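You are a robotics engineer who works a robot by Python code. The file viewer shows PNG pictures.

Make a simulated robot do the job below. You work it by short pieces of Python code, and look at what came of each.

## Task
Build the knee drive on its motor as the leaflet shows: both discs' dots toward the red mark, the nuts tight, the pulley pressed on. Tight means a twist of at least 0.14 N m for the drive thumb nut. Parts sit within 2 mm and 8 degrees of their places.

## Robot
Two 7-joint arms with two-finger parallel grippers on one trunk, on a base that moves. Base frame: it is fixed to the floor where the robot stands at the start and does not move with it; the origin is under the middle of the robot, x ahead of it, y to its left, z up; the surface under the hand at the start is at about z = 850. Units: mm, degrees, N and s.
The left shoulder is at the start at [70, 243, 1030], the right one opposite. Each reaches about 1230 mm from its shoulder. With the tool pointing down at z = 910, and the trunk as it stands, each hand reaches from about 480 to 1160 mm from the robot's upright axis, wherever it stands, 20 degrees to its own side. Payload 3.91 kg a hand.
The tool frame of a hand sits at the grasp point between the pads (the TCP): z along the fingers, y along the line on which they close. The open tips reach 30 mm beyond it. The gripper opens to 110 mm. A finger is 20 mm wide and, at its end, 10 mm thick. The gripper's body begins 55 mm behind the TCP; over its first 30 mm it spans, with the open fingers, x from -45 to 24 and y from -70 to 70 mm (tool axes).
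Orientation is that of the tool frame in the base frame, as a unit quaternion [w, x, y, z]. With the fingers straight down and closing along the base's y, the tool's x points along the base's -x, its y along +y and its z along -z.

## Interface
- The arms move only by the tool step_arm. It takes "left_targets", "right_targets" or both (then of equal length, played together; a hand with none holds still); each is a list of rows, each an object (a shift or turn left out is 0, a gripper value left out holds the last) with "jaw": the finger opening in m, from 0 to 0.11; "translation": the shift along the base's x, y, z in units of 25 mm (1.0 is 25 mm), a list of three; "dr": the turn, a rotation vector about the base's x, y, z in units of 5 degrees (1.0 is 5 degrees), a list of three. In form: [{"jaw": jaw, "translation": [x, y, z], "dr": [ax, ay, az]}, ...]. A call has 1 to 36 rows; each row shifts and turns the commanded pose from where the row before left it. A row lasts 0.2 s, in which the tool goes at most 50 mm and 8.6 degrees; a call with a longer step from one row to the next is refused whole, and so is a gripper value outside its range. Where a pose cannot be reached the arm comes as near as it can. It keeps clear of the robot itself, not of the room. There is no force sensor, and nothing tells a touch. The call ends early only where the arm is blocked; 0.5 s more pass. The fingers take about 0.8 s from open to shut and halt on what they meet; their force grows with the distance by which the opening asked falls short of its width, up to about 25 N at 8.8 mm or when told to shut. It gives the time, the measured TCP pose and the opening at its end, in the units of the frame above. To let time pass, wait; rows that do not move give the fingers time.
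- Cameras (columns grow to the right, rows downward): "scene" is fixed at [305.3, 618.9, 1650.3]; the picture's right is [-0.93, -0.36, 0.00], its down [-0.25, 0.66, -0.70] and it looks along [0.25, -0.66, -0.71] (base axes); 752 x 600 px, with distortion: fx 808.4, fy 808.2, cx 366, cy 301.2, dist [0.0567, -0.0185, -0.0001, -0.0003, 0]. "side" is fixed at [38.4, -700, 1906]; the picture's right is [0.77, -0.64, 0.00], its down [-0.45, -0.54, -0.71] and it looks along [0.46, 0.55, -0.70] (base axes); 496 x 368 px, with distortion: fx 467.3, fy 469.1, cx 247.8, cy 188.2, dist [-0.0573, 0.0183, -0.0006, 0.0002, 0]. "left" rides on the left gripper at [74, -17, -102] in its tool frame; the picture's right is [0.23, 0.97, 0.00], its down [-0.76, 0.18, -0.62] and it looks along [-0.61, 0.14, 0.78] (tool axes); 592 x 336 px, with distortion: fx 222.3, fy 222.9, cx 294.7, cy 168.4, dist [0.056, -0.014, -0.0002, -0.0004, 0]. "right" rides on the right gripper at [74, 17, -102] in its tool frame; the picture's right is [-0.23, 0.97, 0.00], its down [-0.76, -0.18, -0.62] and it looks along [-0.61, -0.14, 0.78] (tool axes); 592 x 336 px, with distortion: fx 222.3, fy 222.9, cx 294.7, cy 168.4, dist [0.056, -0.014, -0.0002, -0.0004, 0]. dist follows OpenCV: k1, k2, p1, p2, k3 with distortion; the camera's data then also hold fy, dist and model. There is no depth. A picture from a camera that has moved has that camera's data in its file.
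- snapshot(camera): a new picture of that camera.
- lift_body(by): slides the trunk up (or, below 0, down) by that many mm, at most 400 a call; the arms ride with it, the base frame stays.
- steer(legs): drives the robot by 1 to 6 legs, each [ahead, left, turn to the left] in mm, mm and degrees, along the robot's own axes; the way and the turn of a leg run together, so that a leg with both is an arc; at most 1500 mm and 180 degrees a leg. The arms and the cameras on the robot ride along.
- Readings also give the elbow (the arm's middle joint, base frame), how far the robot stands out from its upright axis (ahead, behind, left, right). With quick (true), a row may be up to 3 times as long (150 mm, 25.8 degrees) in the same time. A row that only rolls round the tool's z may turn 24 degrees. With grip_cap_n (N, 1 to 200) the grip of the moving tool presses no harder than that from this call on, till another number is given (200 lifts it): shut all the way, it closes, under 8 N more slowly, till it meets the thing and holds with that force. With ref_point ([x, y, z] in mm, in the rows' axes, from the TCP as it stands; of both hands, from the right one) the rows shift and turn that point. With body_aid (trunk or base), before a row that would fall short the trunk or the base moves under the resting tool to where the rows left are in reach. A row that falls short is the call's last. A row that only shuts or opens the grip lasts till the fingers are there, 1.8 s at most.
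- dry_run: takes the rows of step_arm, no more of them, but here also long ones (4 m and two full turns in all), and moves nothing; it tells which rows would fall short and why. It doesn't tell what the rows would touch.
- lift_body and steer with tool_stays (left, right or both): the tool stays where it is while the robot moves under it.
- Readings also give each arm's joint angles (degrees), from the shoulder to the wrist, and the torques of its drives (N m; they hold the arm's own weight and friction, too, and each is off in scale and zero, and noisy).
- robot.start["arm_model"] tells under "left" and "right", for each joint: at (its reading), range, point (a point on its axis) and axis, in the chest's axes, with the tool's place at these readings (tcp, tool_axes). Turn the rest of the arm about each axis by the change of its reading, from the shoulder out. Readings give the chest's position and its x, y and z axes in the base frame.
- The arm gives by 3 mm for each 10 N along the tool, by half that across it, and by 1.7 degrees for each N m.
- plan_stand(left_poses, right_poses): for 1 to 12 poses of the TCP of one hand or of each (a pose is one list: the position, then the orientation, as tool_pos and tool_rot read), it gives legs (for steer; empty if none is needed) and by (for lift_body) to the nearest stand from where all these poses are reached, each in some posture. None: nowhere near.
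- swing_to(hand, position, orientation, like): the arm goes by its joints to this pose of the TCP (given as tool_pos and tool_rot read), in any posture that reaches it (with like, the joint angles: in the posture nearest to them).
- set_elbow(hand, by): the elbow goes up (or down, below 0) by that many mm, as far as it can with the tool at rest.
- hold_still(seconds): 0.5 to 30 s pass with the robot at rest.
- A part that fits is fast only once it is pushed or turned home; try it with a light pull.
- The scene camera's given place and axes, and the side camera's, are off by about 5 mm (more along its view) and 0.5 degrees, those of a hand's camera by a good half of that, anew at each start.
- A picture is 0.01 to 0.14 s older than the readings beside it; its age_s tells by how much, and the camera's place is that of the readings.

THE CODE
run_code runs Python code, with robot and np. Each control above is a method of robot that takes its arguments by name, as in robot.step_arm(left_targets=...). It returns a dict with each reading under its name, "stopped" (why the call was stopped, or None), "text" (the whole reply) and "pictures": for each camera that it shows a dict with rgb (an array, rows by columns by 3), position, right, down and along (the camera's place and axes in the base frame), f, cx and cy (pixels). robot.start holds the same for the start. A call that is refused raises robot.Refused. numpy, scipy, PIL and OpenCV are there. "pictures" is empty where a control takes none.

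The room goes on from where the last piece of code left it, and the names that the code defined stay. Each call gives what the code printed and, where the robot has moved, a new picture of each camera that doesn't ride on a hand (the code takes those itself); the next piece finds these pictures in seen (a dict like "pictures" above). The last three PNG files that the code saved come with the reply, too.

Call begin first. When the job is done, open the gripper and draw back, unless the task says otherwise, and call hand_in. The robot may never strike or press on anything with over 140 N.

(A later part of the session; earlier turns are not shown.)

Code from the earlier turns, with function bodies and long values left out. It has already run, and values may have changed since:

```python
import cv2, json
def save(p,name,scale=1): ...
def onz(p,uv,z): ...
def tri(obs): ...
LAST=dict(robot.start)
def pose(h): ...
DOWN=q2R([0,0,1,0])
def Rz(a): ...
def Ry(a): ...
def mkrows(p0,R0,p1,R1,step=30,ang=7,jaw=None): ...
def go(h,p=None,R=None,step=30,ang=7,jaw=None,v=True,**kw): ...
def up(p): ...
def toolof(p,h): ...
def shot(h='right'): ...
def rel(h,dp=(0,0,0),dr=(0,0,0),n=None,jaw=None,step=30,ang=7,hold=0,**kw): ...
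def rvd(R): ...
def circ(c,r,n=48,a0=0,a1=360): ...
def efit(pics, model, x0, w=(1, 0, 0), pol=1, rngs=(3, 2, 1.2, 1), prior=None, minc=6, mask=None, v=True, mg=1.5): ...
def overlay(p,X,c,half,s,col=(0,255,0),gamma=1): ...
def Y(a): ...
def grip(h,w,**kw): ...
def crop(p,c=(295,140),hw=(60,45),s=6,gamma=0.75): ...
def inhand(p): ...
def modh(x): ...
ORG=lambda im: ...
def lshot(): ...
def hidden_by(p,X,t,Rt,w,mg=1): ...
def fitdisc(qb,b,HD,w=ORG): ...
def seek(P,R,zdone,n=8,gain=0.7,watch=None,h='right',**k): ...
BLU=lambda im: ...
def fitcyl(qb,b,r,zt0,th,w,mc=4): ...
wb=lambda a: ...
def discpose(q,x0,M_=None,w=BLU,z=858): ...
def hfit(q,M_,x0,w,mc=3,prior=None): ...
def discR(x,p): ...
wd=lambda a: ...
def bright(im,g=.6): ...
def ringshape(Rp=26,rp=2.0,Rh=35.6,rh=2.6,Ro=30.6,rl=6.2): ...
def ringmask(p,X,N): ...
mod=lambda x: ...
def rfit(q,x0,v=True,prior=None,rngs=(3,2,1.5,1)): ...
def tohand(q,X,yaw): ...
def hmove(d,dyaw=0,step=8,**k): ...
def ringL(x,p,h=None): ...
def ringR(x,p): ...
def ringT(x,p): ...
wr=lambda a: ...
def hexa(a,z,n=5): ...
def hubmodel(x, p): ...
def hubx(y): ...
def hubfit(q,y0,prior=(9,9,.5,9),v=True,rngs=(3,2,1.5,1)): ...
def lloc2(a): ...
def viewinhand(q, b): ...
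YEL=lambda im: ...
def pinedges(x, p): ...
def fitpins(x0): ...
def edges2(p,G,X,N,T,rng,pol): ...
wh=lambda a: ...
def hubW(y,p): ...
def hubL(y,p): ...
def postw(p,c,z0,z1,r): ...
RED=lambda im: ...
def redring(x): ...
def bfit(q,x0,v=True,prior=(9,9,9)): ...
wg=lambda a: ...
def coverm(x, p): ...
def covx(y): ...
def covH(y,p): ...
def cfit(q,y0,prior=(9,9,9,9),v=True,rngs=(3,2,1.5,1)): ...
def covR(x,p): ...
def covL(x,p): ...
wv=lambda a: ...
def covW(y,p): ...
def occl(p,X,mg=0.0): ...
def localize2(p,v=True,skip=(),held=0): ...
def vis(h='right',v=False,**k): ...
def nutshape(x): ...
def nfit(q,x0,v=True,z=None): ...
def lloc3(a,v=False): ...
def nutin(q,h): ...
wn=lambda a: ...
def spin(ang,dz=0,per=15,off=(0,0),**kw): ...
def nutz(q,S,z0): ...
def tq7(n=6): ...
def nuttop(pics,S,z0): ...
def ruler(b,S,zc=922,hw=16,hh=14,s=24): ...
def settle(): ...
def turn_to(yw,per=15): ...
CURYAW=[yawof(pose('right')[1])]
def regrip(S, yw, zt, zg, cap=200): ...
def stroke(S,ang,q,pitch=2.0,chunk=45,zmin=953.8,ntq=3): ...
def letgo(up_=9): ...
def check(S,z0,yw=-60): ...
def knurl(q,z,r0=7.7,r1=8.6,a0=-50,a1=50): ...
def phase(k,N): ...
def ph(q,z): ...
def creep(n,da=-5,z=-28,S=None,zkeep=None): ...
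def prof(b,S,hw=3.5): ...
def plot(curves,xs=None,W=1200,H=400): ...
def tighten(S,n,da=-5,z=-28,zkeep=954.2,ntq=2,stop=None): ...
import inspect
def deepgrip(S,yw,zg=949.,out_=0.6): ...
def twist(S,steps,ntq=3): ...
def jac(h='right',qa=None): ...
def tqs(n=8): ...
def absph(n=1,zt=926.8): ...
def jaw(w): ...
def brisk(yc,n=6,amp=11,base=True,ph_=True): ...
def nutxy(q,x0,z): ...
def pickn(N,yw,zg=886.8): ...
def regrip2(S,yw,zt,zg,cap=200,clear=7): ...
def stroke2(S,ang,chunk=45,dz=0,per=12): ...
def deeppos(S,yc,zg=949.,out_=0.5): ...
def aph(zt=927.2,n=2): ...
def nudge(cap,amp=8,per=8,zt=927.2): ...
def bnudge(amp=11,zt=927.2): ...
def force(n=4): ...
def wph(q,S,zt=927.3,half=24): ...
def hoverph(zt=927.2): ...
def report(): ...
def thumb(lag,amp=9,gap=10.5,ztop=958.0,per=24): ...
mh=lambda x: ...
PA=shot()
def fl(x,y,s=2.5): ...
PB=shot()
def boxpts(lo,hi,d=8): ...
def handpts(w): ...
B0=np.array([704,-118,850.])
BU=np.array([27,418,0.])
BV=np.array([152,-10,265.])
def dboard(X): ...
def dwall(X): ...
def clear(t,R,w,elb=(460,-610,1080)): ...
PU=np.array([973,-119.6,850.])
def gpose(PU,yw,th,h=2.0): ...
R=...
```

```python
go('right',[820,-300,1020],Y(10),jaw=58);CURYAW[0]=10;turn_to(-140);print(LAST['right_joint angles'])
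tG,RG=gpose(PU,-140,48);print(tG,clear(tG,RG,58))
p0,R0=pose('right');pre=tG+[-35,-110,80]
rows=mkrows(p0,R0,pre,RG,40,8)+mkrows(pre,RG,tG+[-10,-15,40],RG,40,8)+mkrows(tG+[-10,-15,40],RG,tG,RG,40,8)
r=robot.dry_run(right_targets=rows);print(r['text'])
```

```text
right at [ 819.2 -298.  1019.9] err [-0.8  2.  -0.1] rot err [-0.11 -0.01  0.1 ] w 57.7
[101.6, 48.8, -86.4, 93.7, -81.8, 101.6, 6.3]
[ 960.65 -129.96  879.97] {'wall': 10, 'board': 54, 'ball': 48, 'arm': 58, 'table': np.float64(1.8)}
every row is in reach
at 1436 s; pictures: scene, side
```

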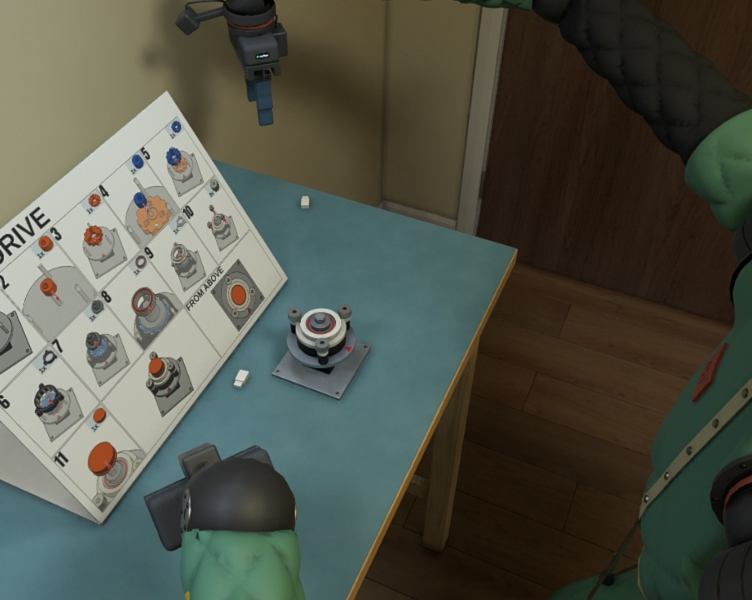

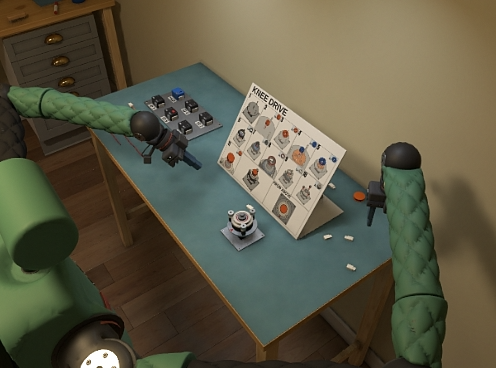

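```python
go('right',pre,RG,step=25,ang=6);print(LAST['right_joint angles'],LAST['right_elbow'],clear(*pose('right'),58,LAST['right_elbow']))
PC=shot();save(cv2.resize(PC['rgb'],None,fx=2.5,fy=2.5,interpolation=cv2.INTER_CUBIC),'a.png')
```

```text
right at [ 926.4 -240.3  960. ] err [ 0.75 -0.34  0.03] rot err [-0.13 -0.48  0.34] w 57.7
[86.6, 52.4, -78.6, 96.9, -95.4, 50.3, 4.8] [431.2, -648.8, 1019.7] {'wall': 37, 'board': 86, 'ball': 146, 'arm': 156, 'table': np.float64(81.6)}
at 1438 s; pictures: scene, side, a.png
```

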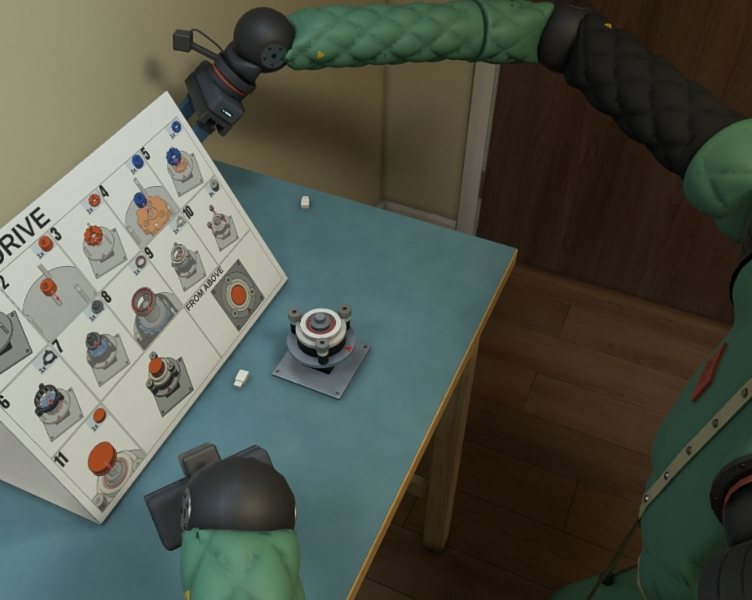

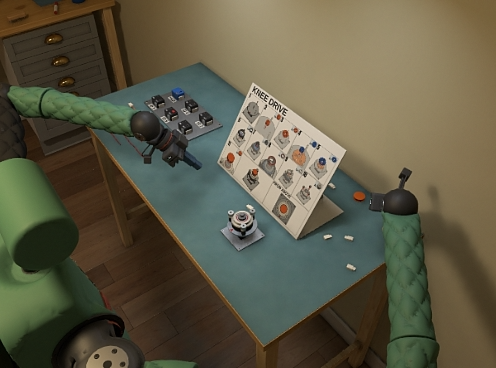

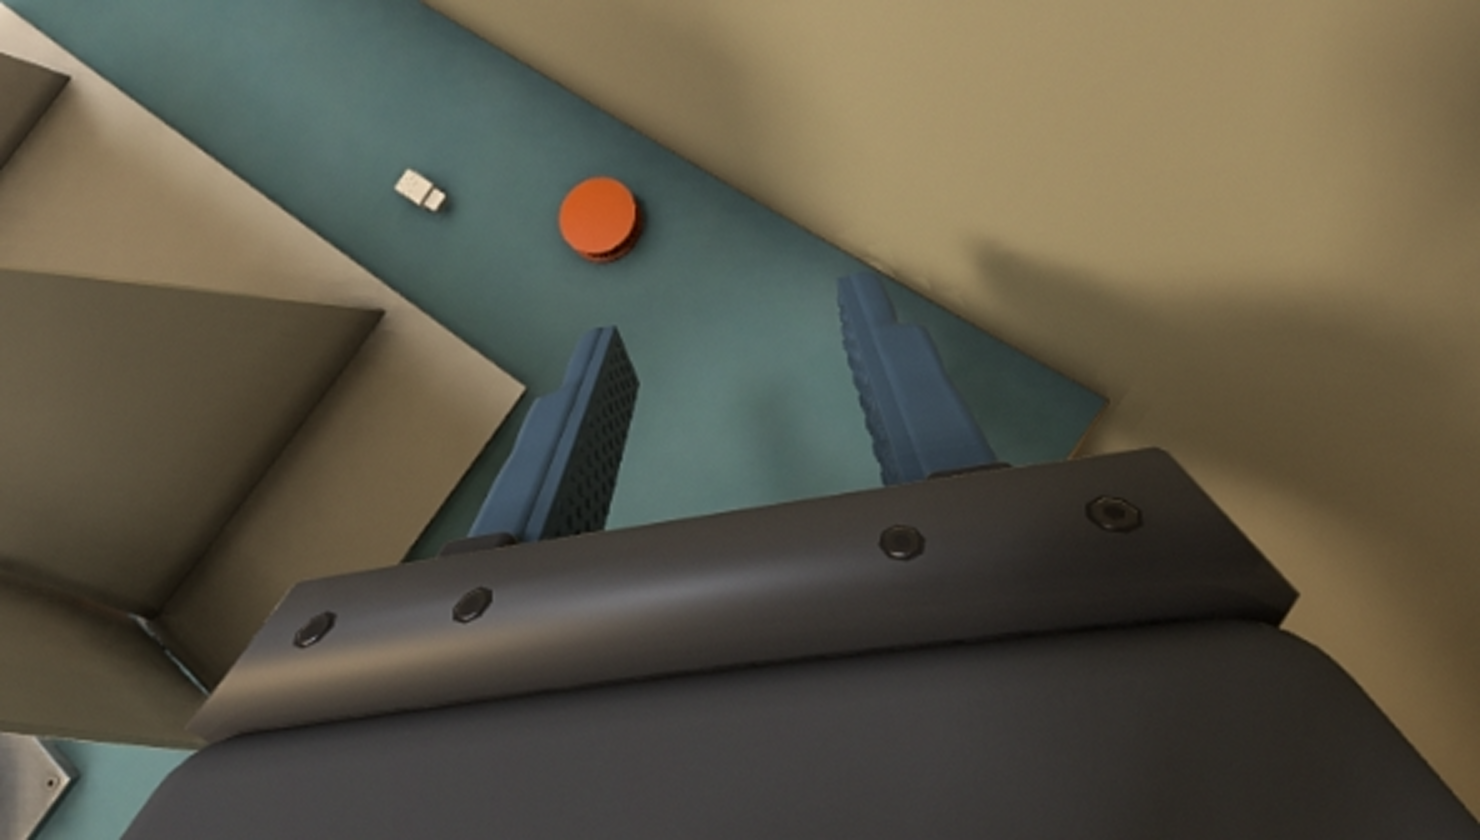

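```python
print(onz(PC,((598+.5)/2.5-.5,(215+.5)/2.5-.5),863),[onz(PC,((x+.5)/2.5-.5,(y+.5)/2.5-.5),850) for x,y in((420,0),(1108,402))])
mp=lambda x:circ([x[0],x[1],x[2]],x[3],48)
def farm(p,X,N): return ((X-p['position'])[:,:2]*N[:,:2]).sum(1)<-40
xp=efit([PC,PB],mp,[973,-121,863,18.5],w=ORG,pol=1,rngs=(4,2.5,1.5,1))
go('right',tG+[-22,-45,60],RG,step=20);PD=shot();print(clear(*pose('right'),58,LAST['right_elbow']))
xp=efit([PC,PB,PD],mp,xp,w=ORG,pol=1,rngs=(3,2,1.5,1))
save(np.hstack([overlay(p,mp(xp)[0],xp[:3],30,10) for p in(PB,PC,PD)]),'a.png')
```

```text
[ 975.63 -120.36  863.  ] [array([1033.42,   40.33,  850.  ]), array([1007.29, -340.09,  850.  ])]
fit [ 976.56 -116.93  858.5    18.25] n 78 mad 0.17
right at [ 937.5 -175.7  938.5] err [-1.15 -0.74 -1.47] rot err [-0.2  -0.02 -0.15] w 57.7
{'wall': 31, 'board': 38, 'ball': 79, 'arm': 89, 'table': np.float64(60.2)}
fit [ 975.83 -117.54  859.22   18.34] n 123 mad 0.348
at 1439 s; pictures: scene, side, a.png
```

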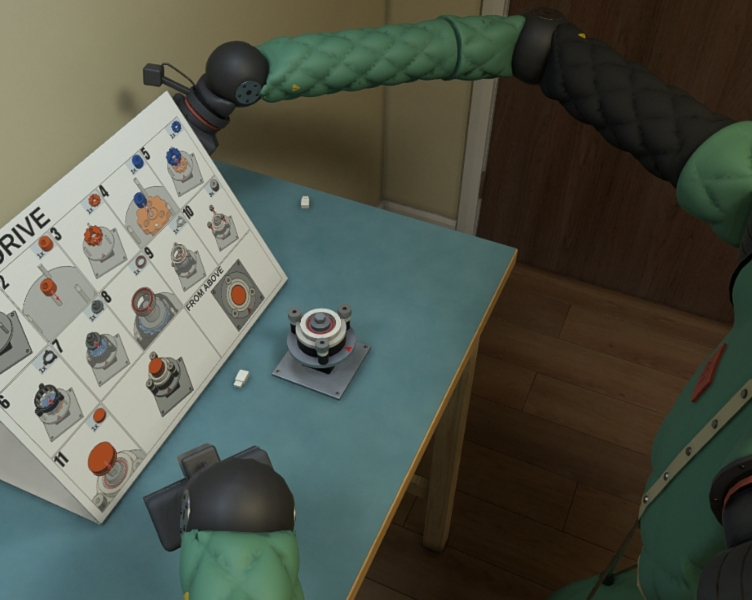

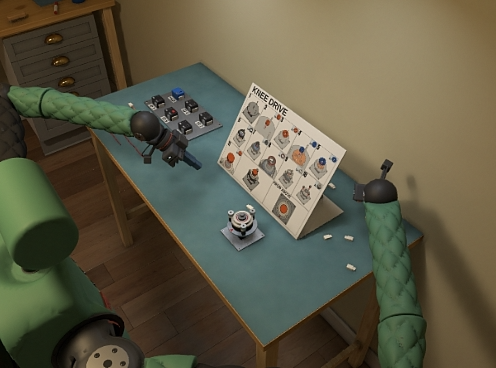

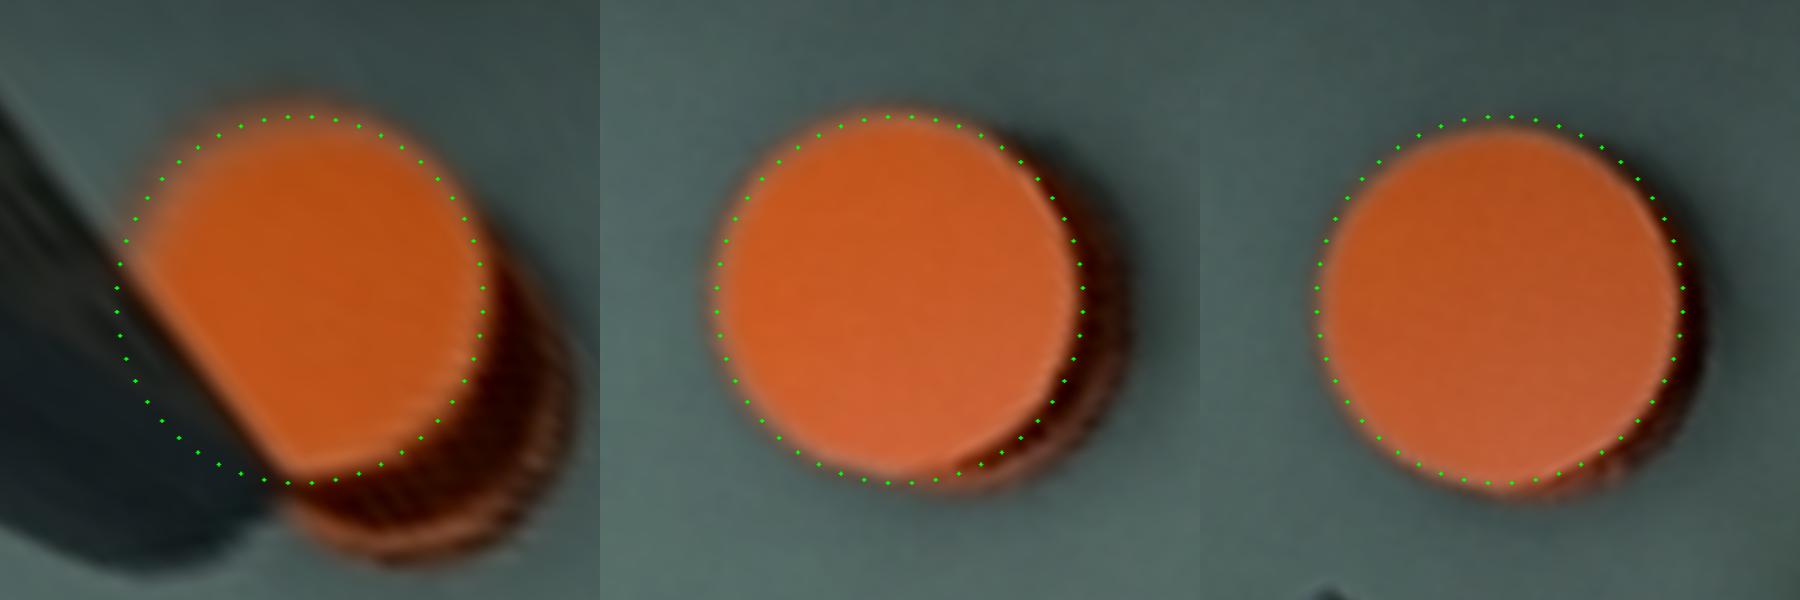

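```python
grip('right',50);PU=np.array([975.4,-117.8,850]);tG,RG=gpose(PU,-140,48,h=2.8)
def pxy(p,x0,z=860.3,r=18.2): return efit([p],lambda x:circ([x[0],x[1],z],r,48),x0[:2],w=ORG,pol=1,rngs=(3,2,1.5,1))
for off in([-10,-12,32],[-3,-3,16]):
    go('right',tG+off,RG,step=12);p=shot();x=pxy(p,PU);print(clear(*pose('right'),50,LAST['right_elbow']),toolof(p,'right')[0]-pose('right')[0])
    xx=efit([p],mp,[x[0],x[1],860.3,18.2],w=ORG,pol=1,prior=[9,9,9,.01])
PE=p;save(cv2.resize(p['rgb'],None,fx=2.5,fy=2.5,interpolation=cv2.INTER_CUBIC),'a.png')
```

```text
width 49.8
right at [ 953.5 -139.4  913.9] err [0.45 0.76 1.13] rot err [-0.2  -0.02 -0.15] w 49.8
fit [ 974.93 -117.52] n 48 mad 0.151
{'wall': 20, 'board': 32, 'ball': 47, 'arm': 57, 'table': np.float64(35.6)} [-0.96 -1.35 -0.23]
fit [ 975.55 -116.91  858.01   18.2 ] n 48 mad 0.099
right at [ 960.1 -131.5  895.8] err [ 0.05 -0.34 -0.97] rot err [ 0.31 -0.05  0.22] w 49.8
fit [ 974.82 -117.8 ] n 48 mad 0.234
{'wall': 14, 'board': 46, 'ball': 47, 'arm': 57, 'table': np.float64(17.6)} [-0.85 -1.07  1.19]
fit [ 975.18 -117.4   858.85   18.2 ] n 48 mad 0.098
at 1442 s; pictures: scene, side, a.png
```

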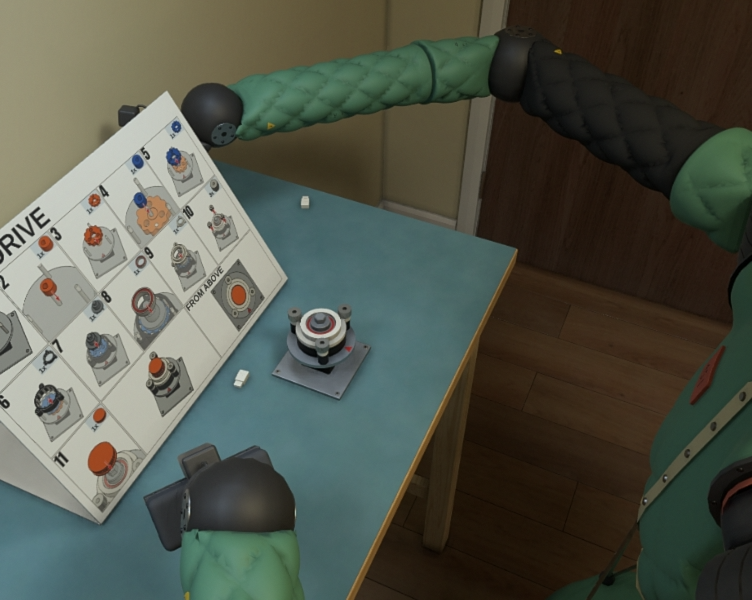

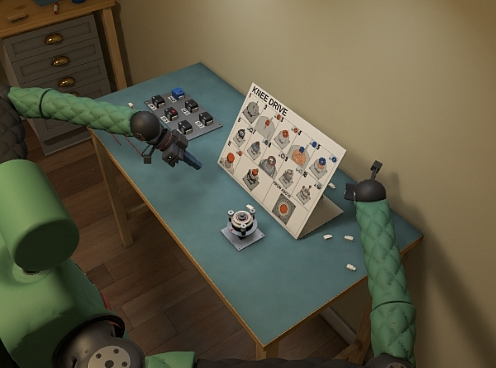

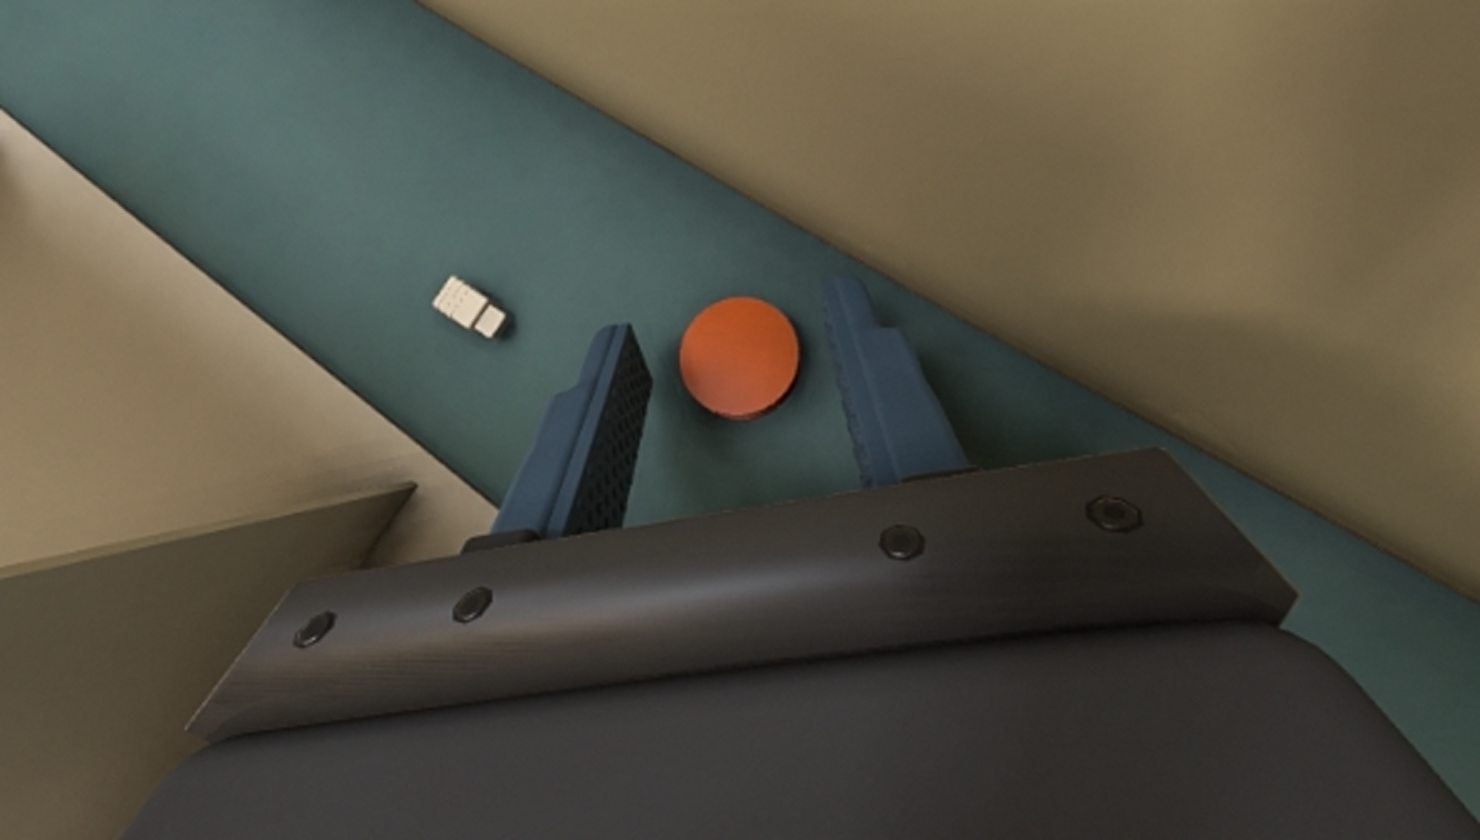

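```python
for dz in(6,0):
    t,Rt=toolof(p,'right');x=pxy(p,PU);tg,_=gpose([x[0],x[1]],-140,48,h=2.6+dz);rel('right',tg-t,step=6);p=shot();t,Rt=toolof(p,'right');print(t-tg,pose('right')[0]-tg,clear(t,Rt,50))
x=pxy(p,PU);print('corner-pulley',(t+Rt.apply([-10,0,30.7]))-[x[0],x[1],850])
save(crop(p,(295,150),(90,65),5),'a.png')
```

```text
fit [ 974.82 -117.8 ] n 48 mad 0.234
[ 1.28  0.35 -1.14] [ 2.63  0.97 -0.07] {'wall': 10, 'board': 54, 'ball': 48, 'arm': 58, 'table': np.float64(7.3)}
fit [ 976.03 -117.29] n 47 mad 0.395
[-1.42 -0.31  0.11] [-0.48  1.35  0.53] {'wall': 12, 'board': 55, 'ball': 48, 'arm': 58, 'table': np.float64(2.5)}
fit [ 975.07 -117.81] n 41 mad 0.373
corner-pulley [-0.48  0.42  2.77]
at 1443 s; pictures: scene, side, a.png
```

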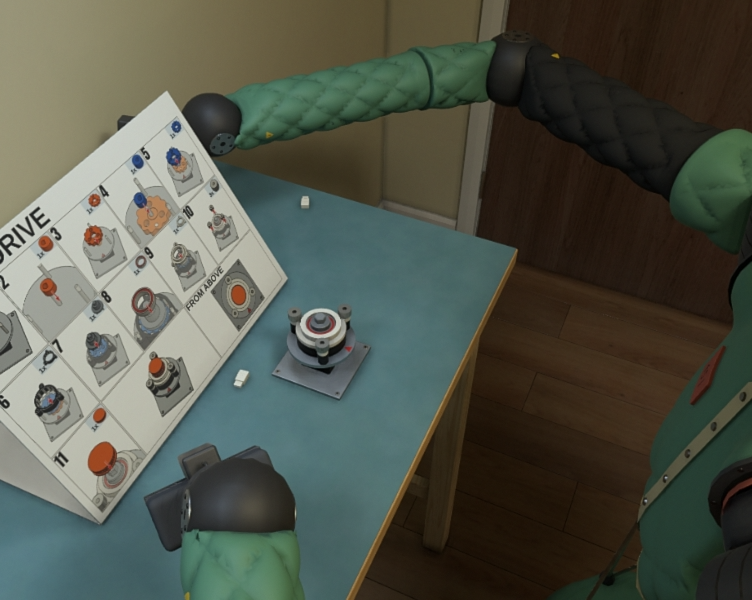

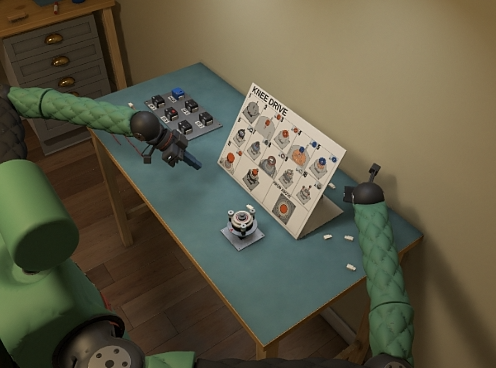

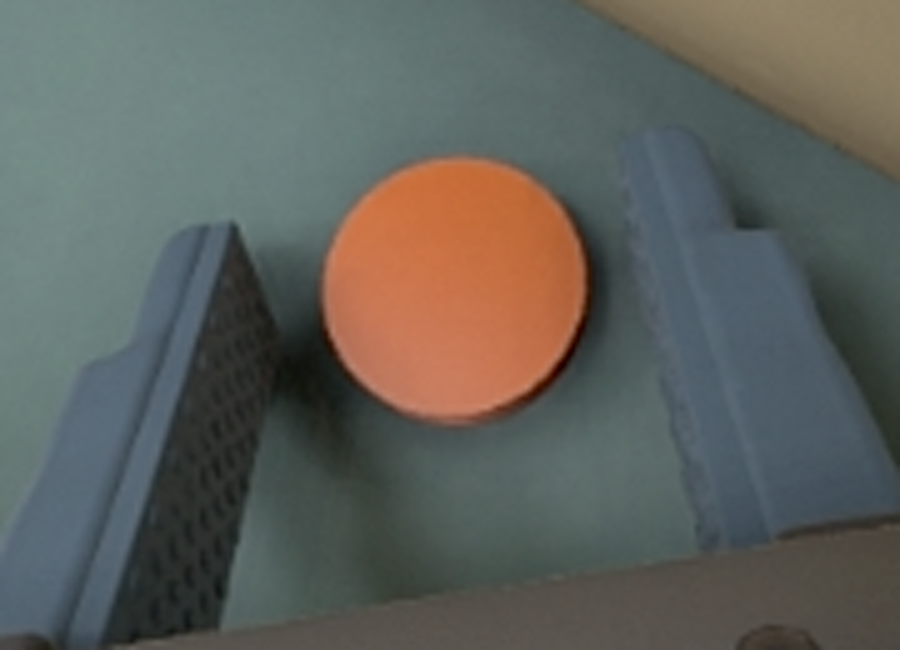

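```python
grip('right',0,grip_cap_n=20);p1=shot();tP,RP=toolof(p1,'right');zP=pose('right')[0][2];print(tP,zP)
rel('right',(-3,-3,14),step=6);p2=shot();print(LAST['right_width'])
save(np.hstack([crop(p1,(295,150),(70,60),6),crop(p2,(295,150),(70,60),6)]),'a.png')
```

```text
width 34.8
[ 963.24 -126.85  881.01] 880.9
34.8
at 1445 s; pictures: scene, side, a.png
```

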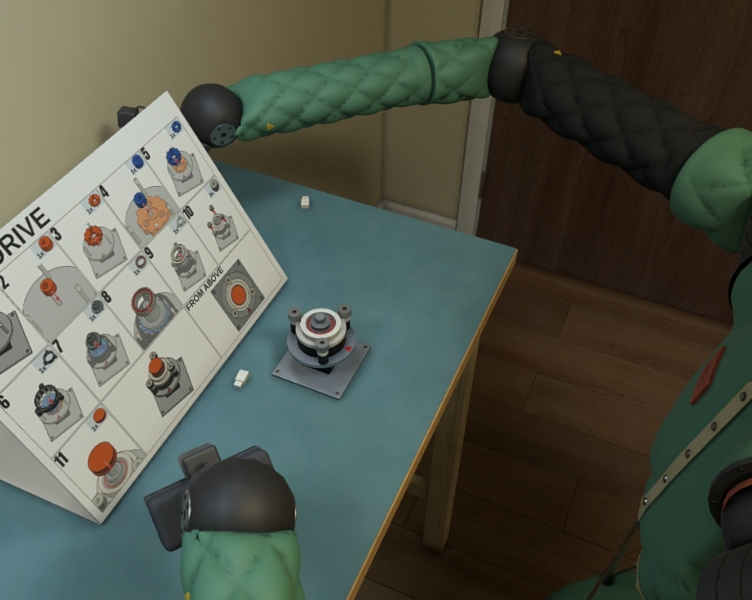

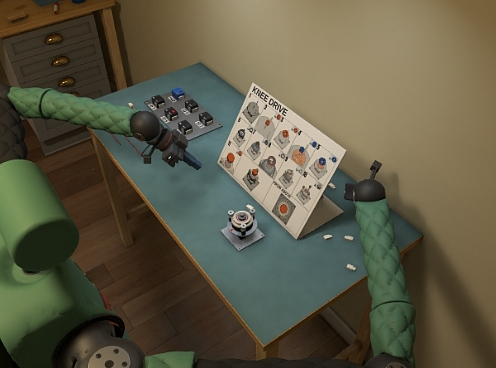

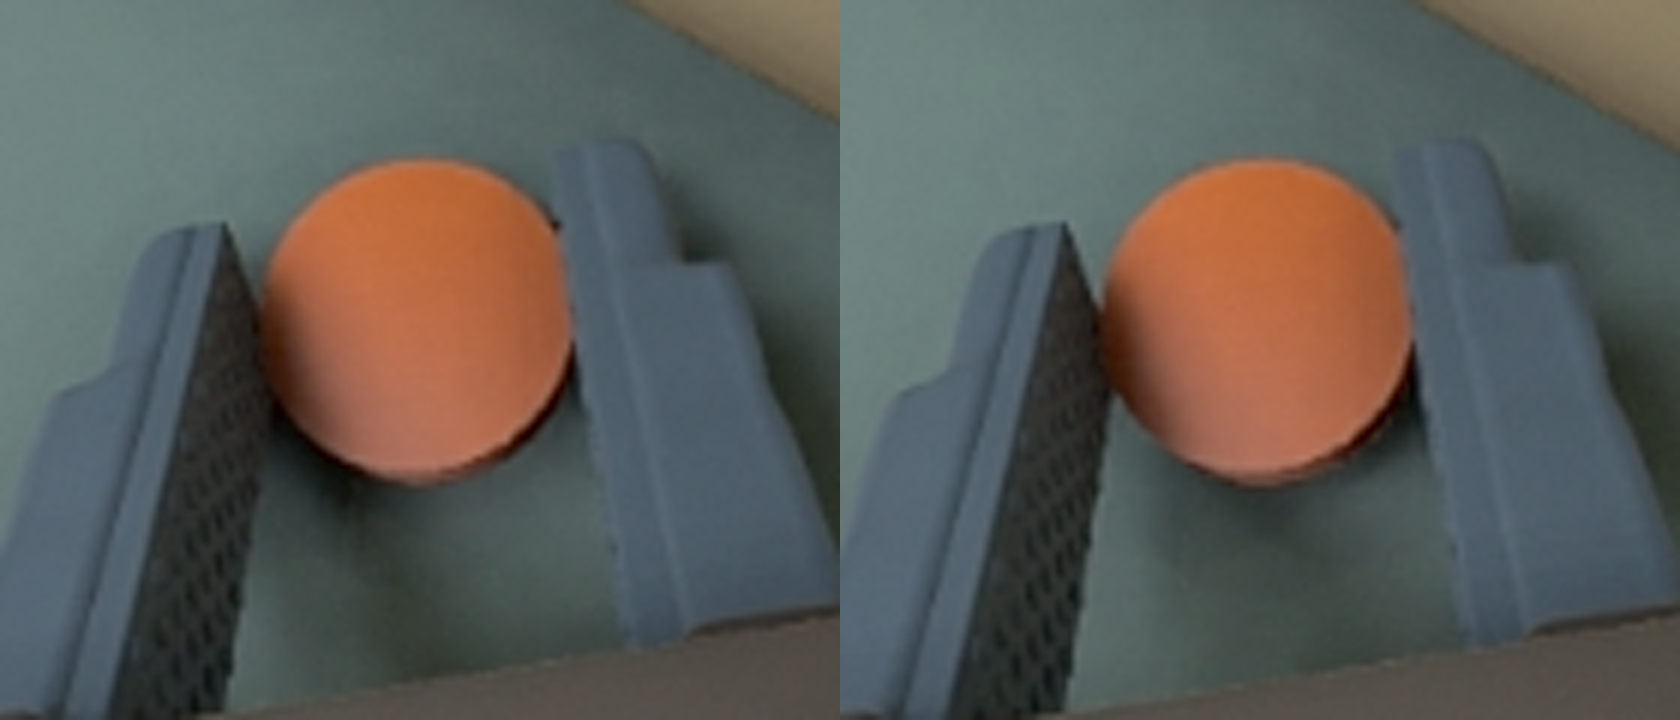

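```python
go('right',tG+[-12,-14,34],RG,step=12);go('right',tG+[-22,-45,60],RG,step=15);go('right',pre,RG,step=20)
SP=np.array([632,-205,850.]);tS,_=gpose(SP,-140,48,h=2.8)
p0,R0=pose('right');rows=mkrows(p0,R0,[800,-270,960],RG,40)+mkrows([800,-270,960],RG,tS+[0,0,80],RG,40)+mkrows(tS+[0,0,80],RG,tS,RG,40)
print(robot.dry_run(right_targets=rows)['text'],clear(np.array([800,-270,960]),RG,36),clear(tS+[0,0,80],RG,36),clear((tS+[0,0,80]+[800,-270,960])/2,RG,36),clear(tS,RG,56))
p3=shot();save(crop(p3,(295,150),(70,60),6),'a.png')
```

```text
right at [ 951.2 -142.5  914.7] err [ 0.15 -0.34 -0.07] rot err [-0.03  0.09 -0.34] w 34.8
right at [ 941.5 -174.1  941.4] err [ 0.45 -0.94  0.63] rot err [ 0.21 -0.36  0.38] w 34.8
right at [ 924.7 -240.4  958.5] err [-0.95 -0.44 -1.47] rot err [-0.17  0.15 -0.37] w 34.8
every row is in reach {'wall': 169, 'board': 111, 'ball': 209, 'arm': 219, 'table': np.float64(81.8)} {'wall': 353, 'board': 128, 'ball': 280, 'arm': 290, 'table': np.float64(82.6)} {'wall': 261, 'board': 90, 'ball': 235, 'arm': 245, 'table': np.float64(82.2)} {'wall': 346, 'board': 99, 'ball': 248, 'arm': 258, 'table': np.float64(2.6)}
at 1449 s; pictures: scene, side, a.png
```

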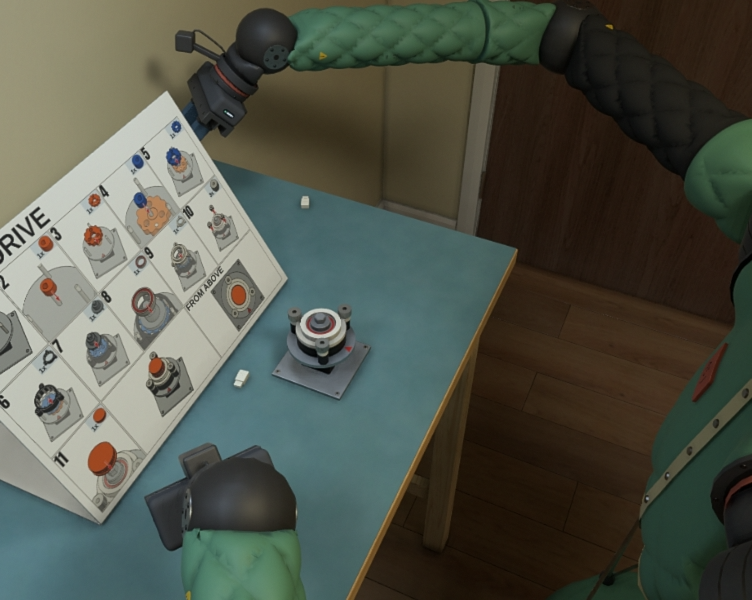

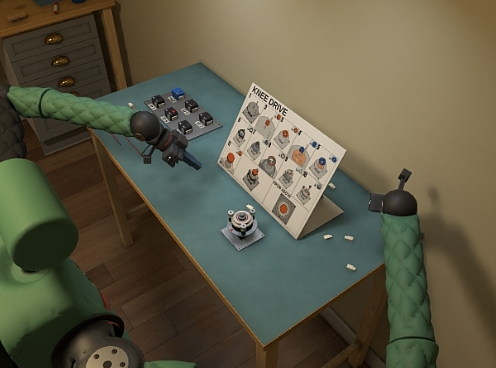

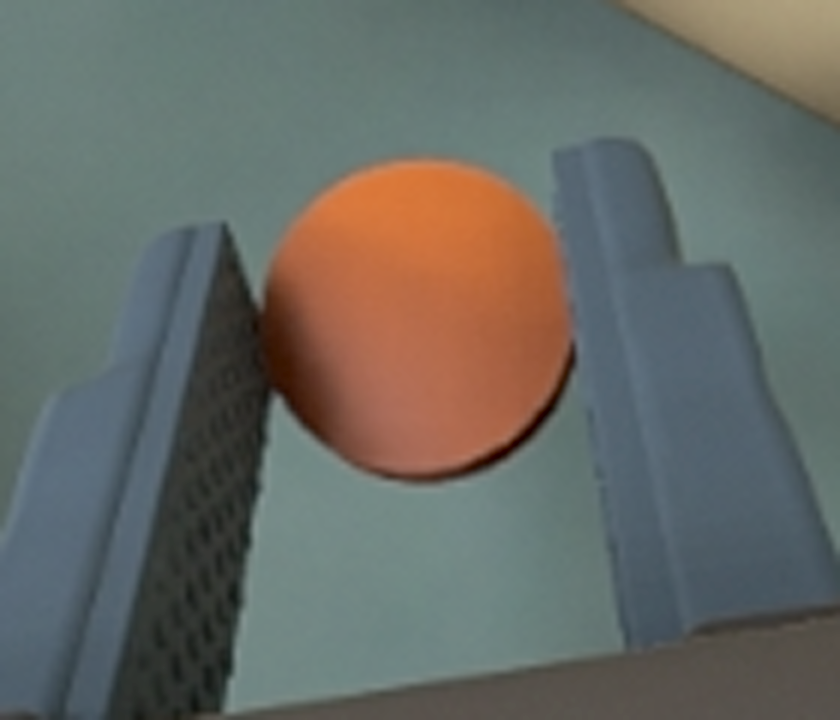

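```python
go('right',[800,-270,960],RG,step=25);go('right',tS+[0,0,80],RG,step=25);go('right',tS+[0,0,12],RG,step=15)
p=shot();t,Rt=toolof(p,'right');print(t,LAST['right_joint angles'],LAST['right_elbow'])
zc=(t[2]+pose('right')[0][2])/2
for z in(885,882,880,878.8):
    rel('right',(0,0,z-zc),step=3);zc=z;p=shot();print(z,toolof(p,'right')[0][2],pose('right')[0][2],np.round(LAST['right_joint torques'][:3],1))
save(crop(p,(295,150),(70,60),6),'a.png')
```

```text
right at [ 799.1 -269.7  958.8] err [-0.9  0.3 -1.2] rot err [0.35 0.29 0.13] w 34.8
right at [ 619.2 -214.6  961.4] err [-0.45  0.76  0.63] rot err [-0.11 -0.42 -0.03] w 34.8
right at [ 620.6 -216.8  892.9] err [ 0.95 -1.44  0.13] rot err [-0.19  0.09  0.  ] w 34.8
[ 619.95 -217.79  893.6 ] [80.7, 72.3, -79.9, 138.3, -115.8, 50.6, 34.0] [264.5, -745.9, 1004.1]
885 885.1815441867528 885.8 [27.8  4.2 18.5]
882 883.2706792045655 881.5 [29.   3.8 17.8]
880 881.5922929159158 880.5 [28.   3.8 18. ]
878.8 880.516207406512 880.5 [29.3  3.6 18. ]
at 1457 s; pictures: scene, side, a.png
```

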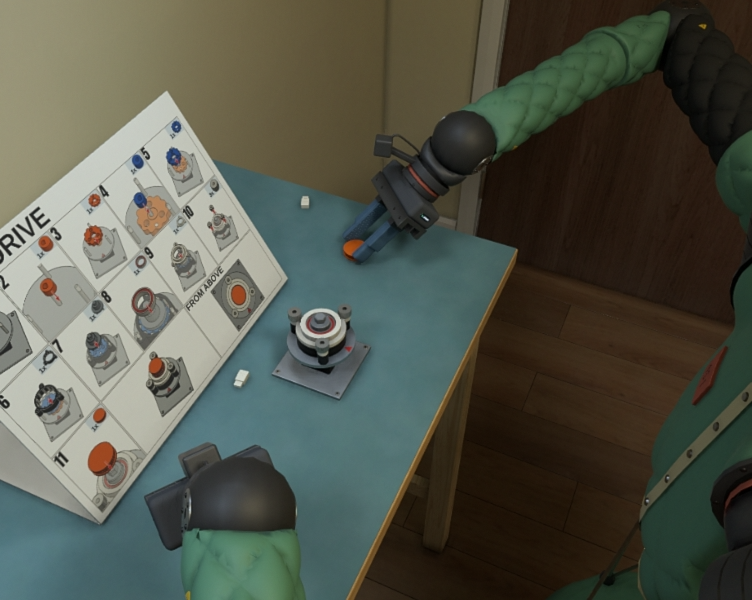

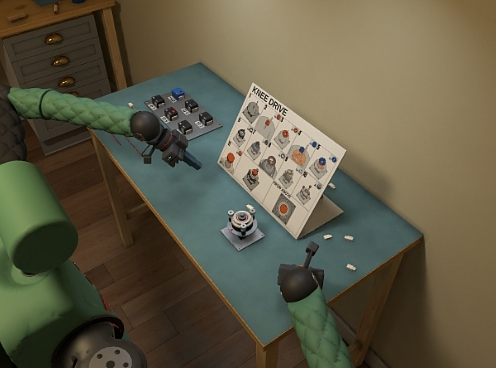

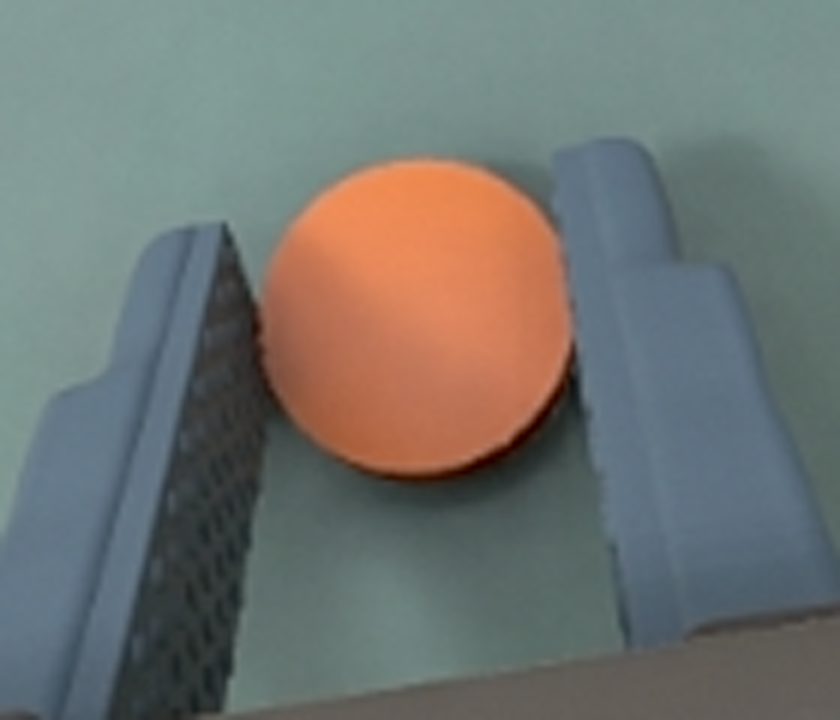

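```python
rel('right',(0,0,-1.2));p=shot();print(toolof(p,'right')[0][2],pose('right')[0][2],np.round(LAST['right_joint torques'][:3],1))
grip('right',52);rel('right',(0,0,20),step=8);p=shot();x1=pxy(p,SP);rel('right',(0,0,40))
go('right',[x1[0],x1[1],950],Y(-140));CURYAW[0]=-140;PF=[p]
for yw in(-140,-70,0):
    turn_to(yw);go('right',[x1[0],x1[1],915],Y(yw),v=False);PF.append(shot())
xp=efit(PF,mp,[x1[0],x1[1],860,18],w=ORG,pol=1,rngs=(3,2,1.5,1))
save(np.hstack([overlay(p,mp(xp)[0],xp[:3],30,8) for p in PF]),'a.png');print(LAST['right_joint angles'])
```

```text
879.6327313032164 880.3 [26.5  3.4 16.4]
width 51.6
fit [ 632.23 -206.61] n 48 mad 0.2
right at [ 632.9 -204.9  949.9] err [ 0.67  1.71 -0.1 ] rot err [ 0.04 -0.11 -0.01] w 51.6
fit [ 632.46 -206.78  860.87   17.83] n 181 mad 0.243
[92.5, 54.0, -82.4, 123.2, -83.9, 97.1, -110.3]
at 1468 s; pictures: scene, side, a.png
```

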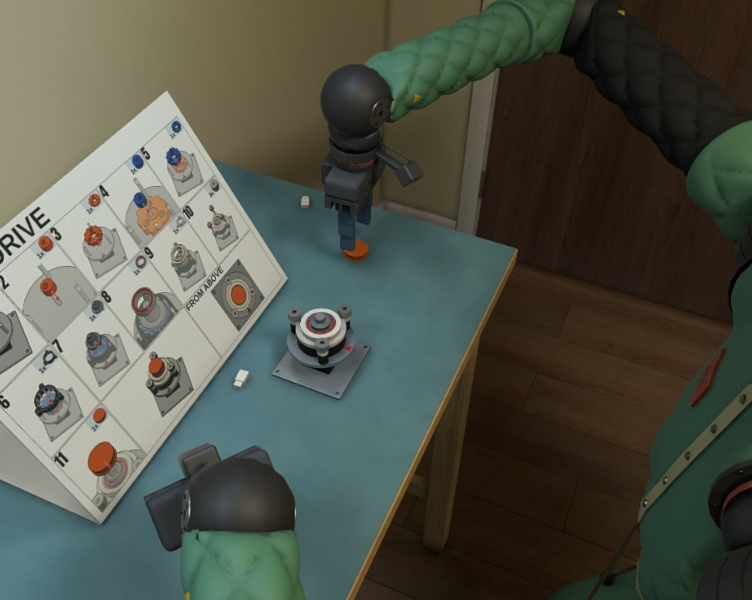

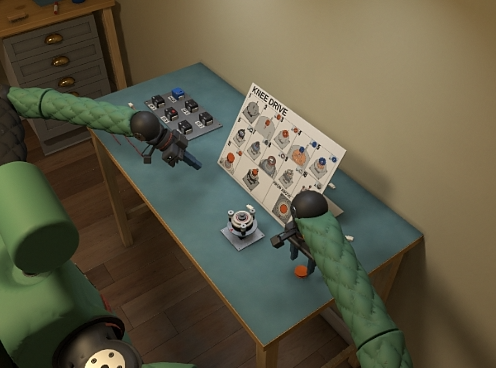

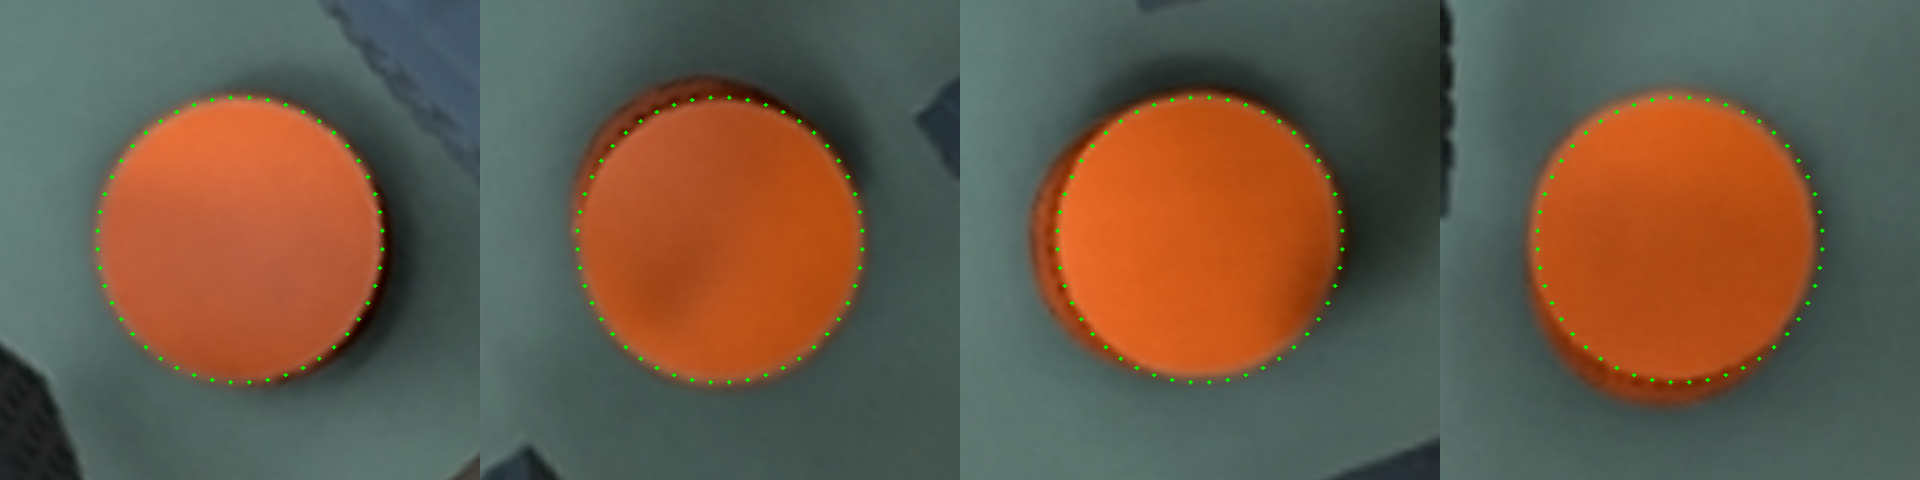

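```python
turn_to(-30);PU=np.array([xp[0],xp[1],850]);zc=None
for z in(897,889,884.5,882):
    p=shot();t,Rt=toolof(p,'right');x=pxy(p,PU,z=860.9,r=17.83);zc=(t[2]+pose('right')[0][2])/2 if zc is None else zc
    rel('right',np.r_[(x-t[:2])*.7,z-zc],rvd(Y(-30)*Rt.inv())*.6,step=8);zc=z;print(x-t[:2],t[2],pose('right')[0][2])
p=shot();t,Rt=toolof(p,'right');x=pxy(p,PU,z=860.9,r=17.83);print(x-t[:2],t[2],pose('right')[0][2],rvd(Y(-30)*Rt.inv()))
xx=efit([inhand(p)],mp,[0,0,-22,17.83],w=ORG,pol=1,prior=[9,9,9,.01]);save(crop(p,(295,150),(70,60),6),'a.png')
```

```text
fit [ 633.09 -206.18] n 47 mad 0.096
[0.55 0.95] 915.3600484282101 896.6
fit [ 630.39 -205.44] n 46 mad 0.335
[-0.97  0.97] 895.9561141659939 889.8
fit [ 630.63 -205.12] n 47 mad 0.365
[0.24 0.67] 888.6789124265426 884.3
fit [ 630.85 -205.68] n 48 mad 0.541
[ 0.38 -0.05] 884.5769263152149 882.3
fit [ 629.91 -204.06] n 47 mad 0.342
[-0.47  0.01] 881.9405455835741 882.3 [-0.11  0.05  0.03]
fit [  1.09  -0.92 -23.31  17.83] n 48 mad 0.094
at 1473 s; pictures: scene, side, a.png
```

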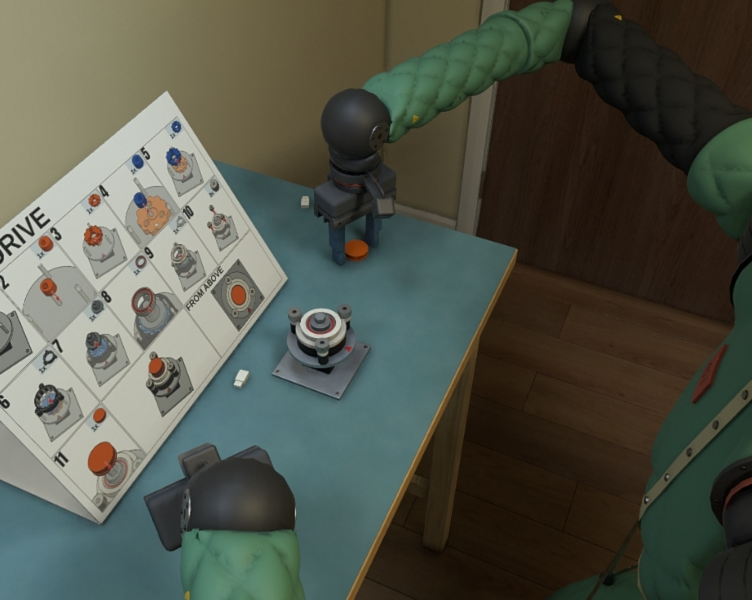

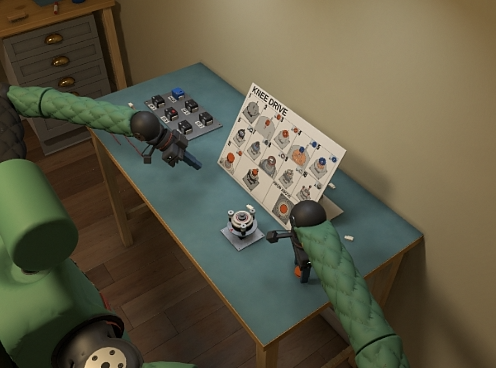

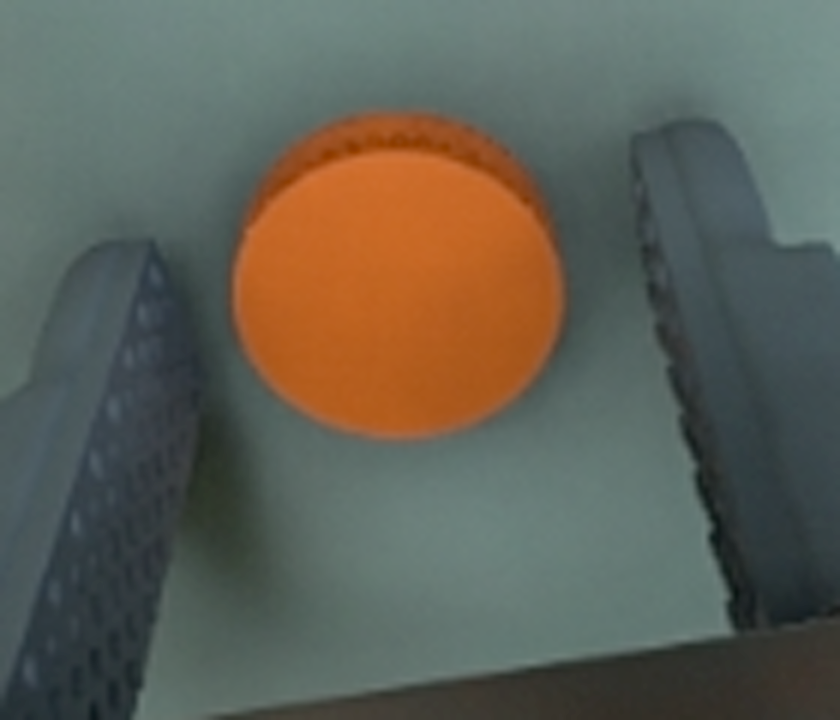

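```python
rel('right',(0,0,-1.0));print(pose('right')[0][2],toolof(shot(),'right')[0][2],LAST['right_joint torques'])
grip('right',0,grip_cap_n=200);p1=shot();print(pose('right')[0][2],toolof(p1,'right')[0][2],LAST['right_joint torques'])
rel('right',(0,0,20),step=8);p2=shot()
for p in(p1,p2): efit([inhand(p)],mp,[0,0,-21,17.7],w=ORG,pol=1,prior=[9,9,.01,9])
save(np.hstack([crop(p1,(295,150),(70,60),6),crop(p2,(295,150),(70,60),6)]),'a.png')
tl,Rl=pose('left');b=lshot();print(tl,b['position'],b['along'],b['right'],b['down'],Rl.as_matrix().round(2),LAST['left_joint angles'])
```

```text
881.4 881.6691764081972 [39.94, -2.03, 19.98, -5.44, -0.39, -0.14, -0.19]
width 34.6
881.6 880.487711677328 [41.45, -1.56, 19.8, -5.99, 0.05, -0.14, -0.18]
fit [  1.06   0.09 -21.    17.69] n 33 mad 0.065
fit [  0.84   0.07 -21.    17.85] n 27 mad 0.033
[611.4 269.7 945.1] [511.49 330.98 970.56] [ 0.84 -0.51 -0.17] [ 0.48  0.86 -0.16] [0.23 0.05 0.97] [[-0.57  0.63  0.53]
 [ 0.46  0.78 -0.43]
 [-0.68 -0.   -0.73]] [117.8, 76.5, -111.6, 137.1, 80.0, -49.4, 27.3]
at 1475 s; pictures: scene, side, a.png
```

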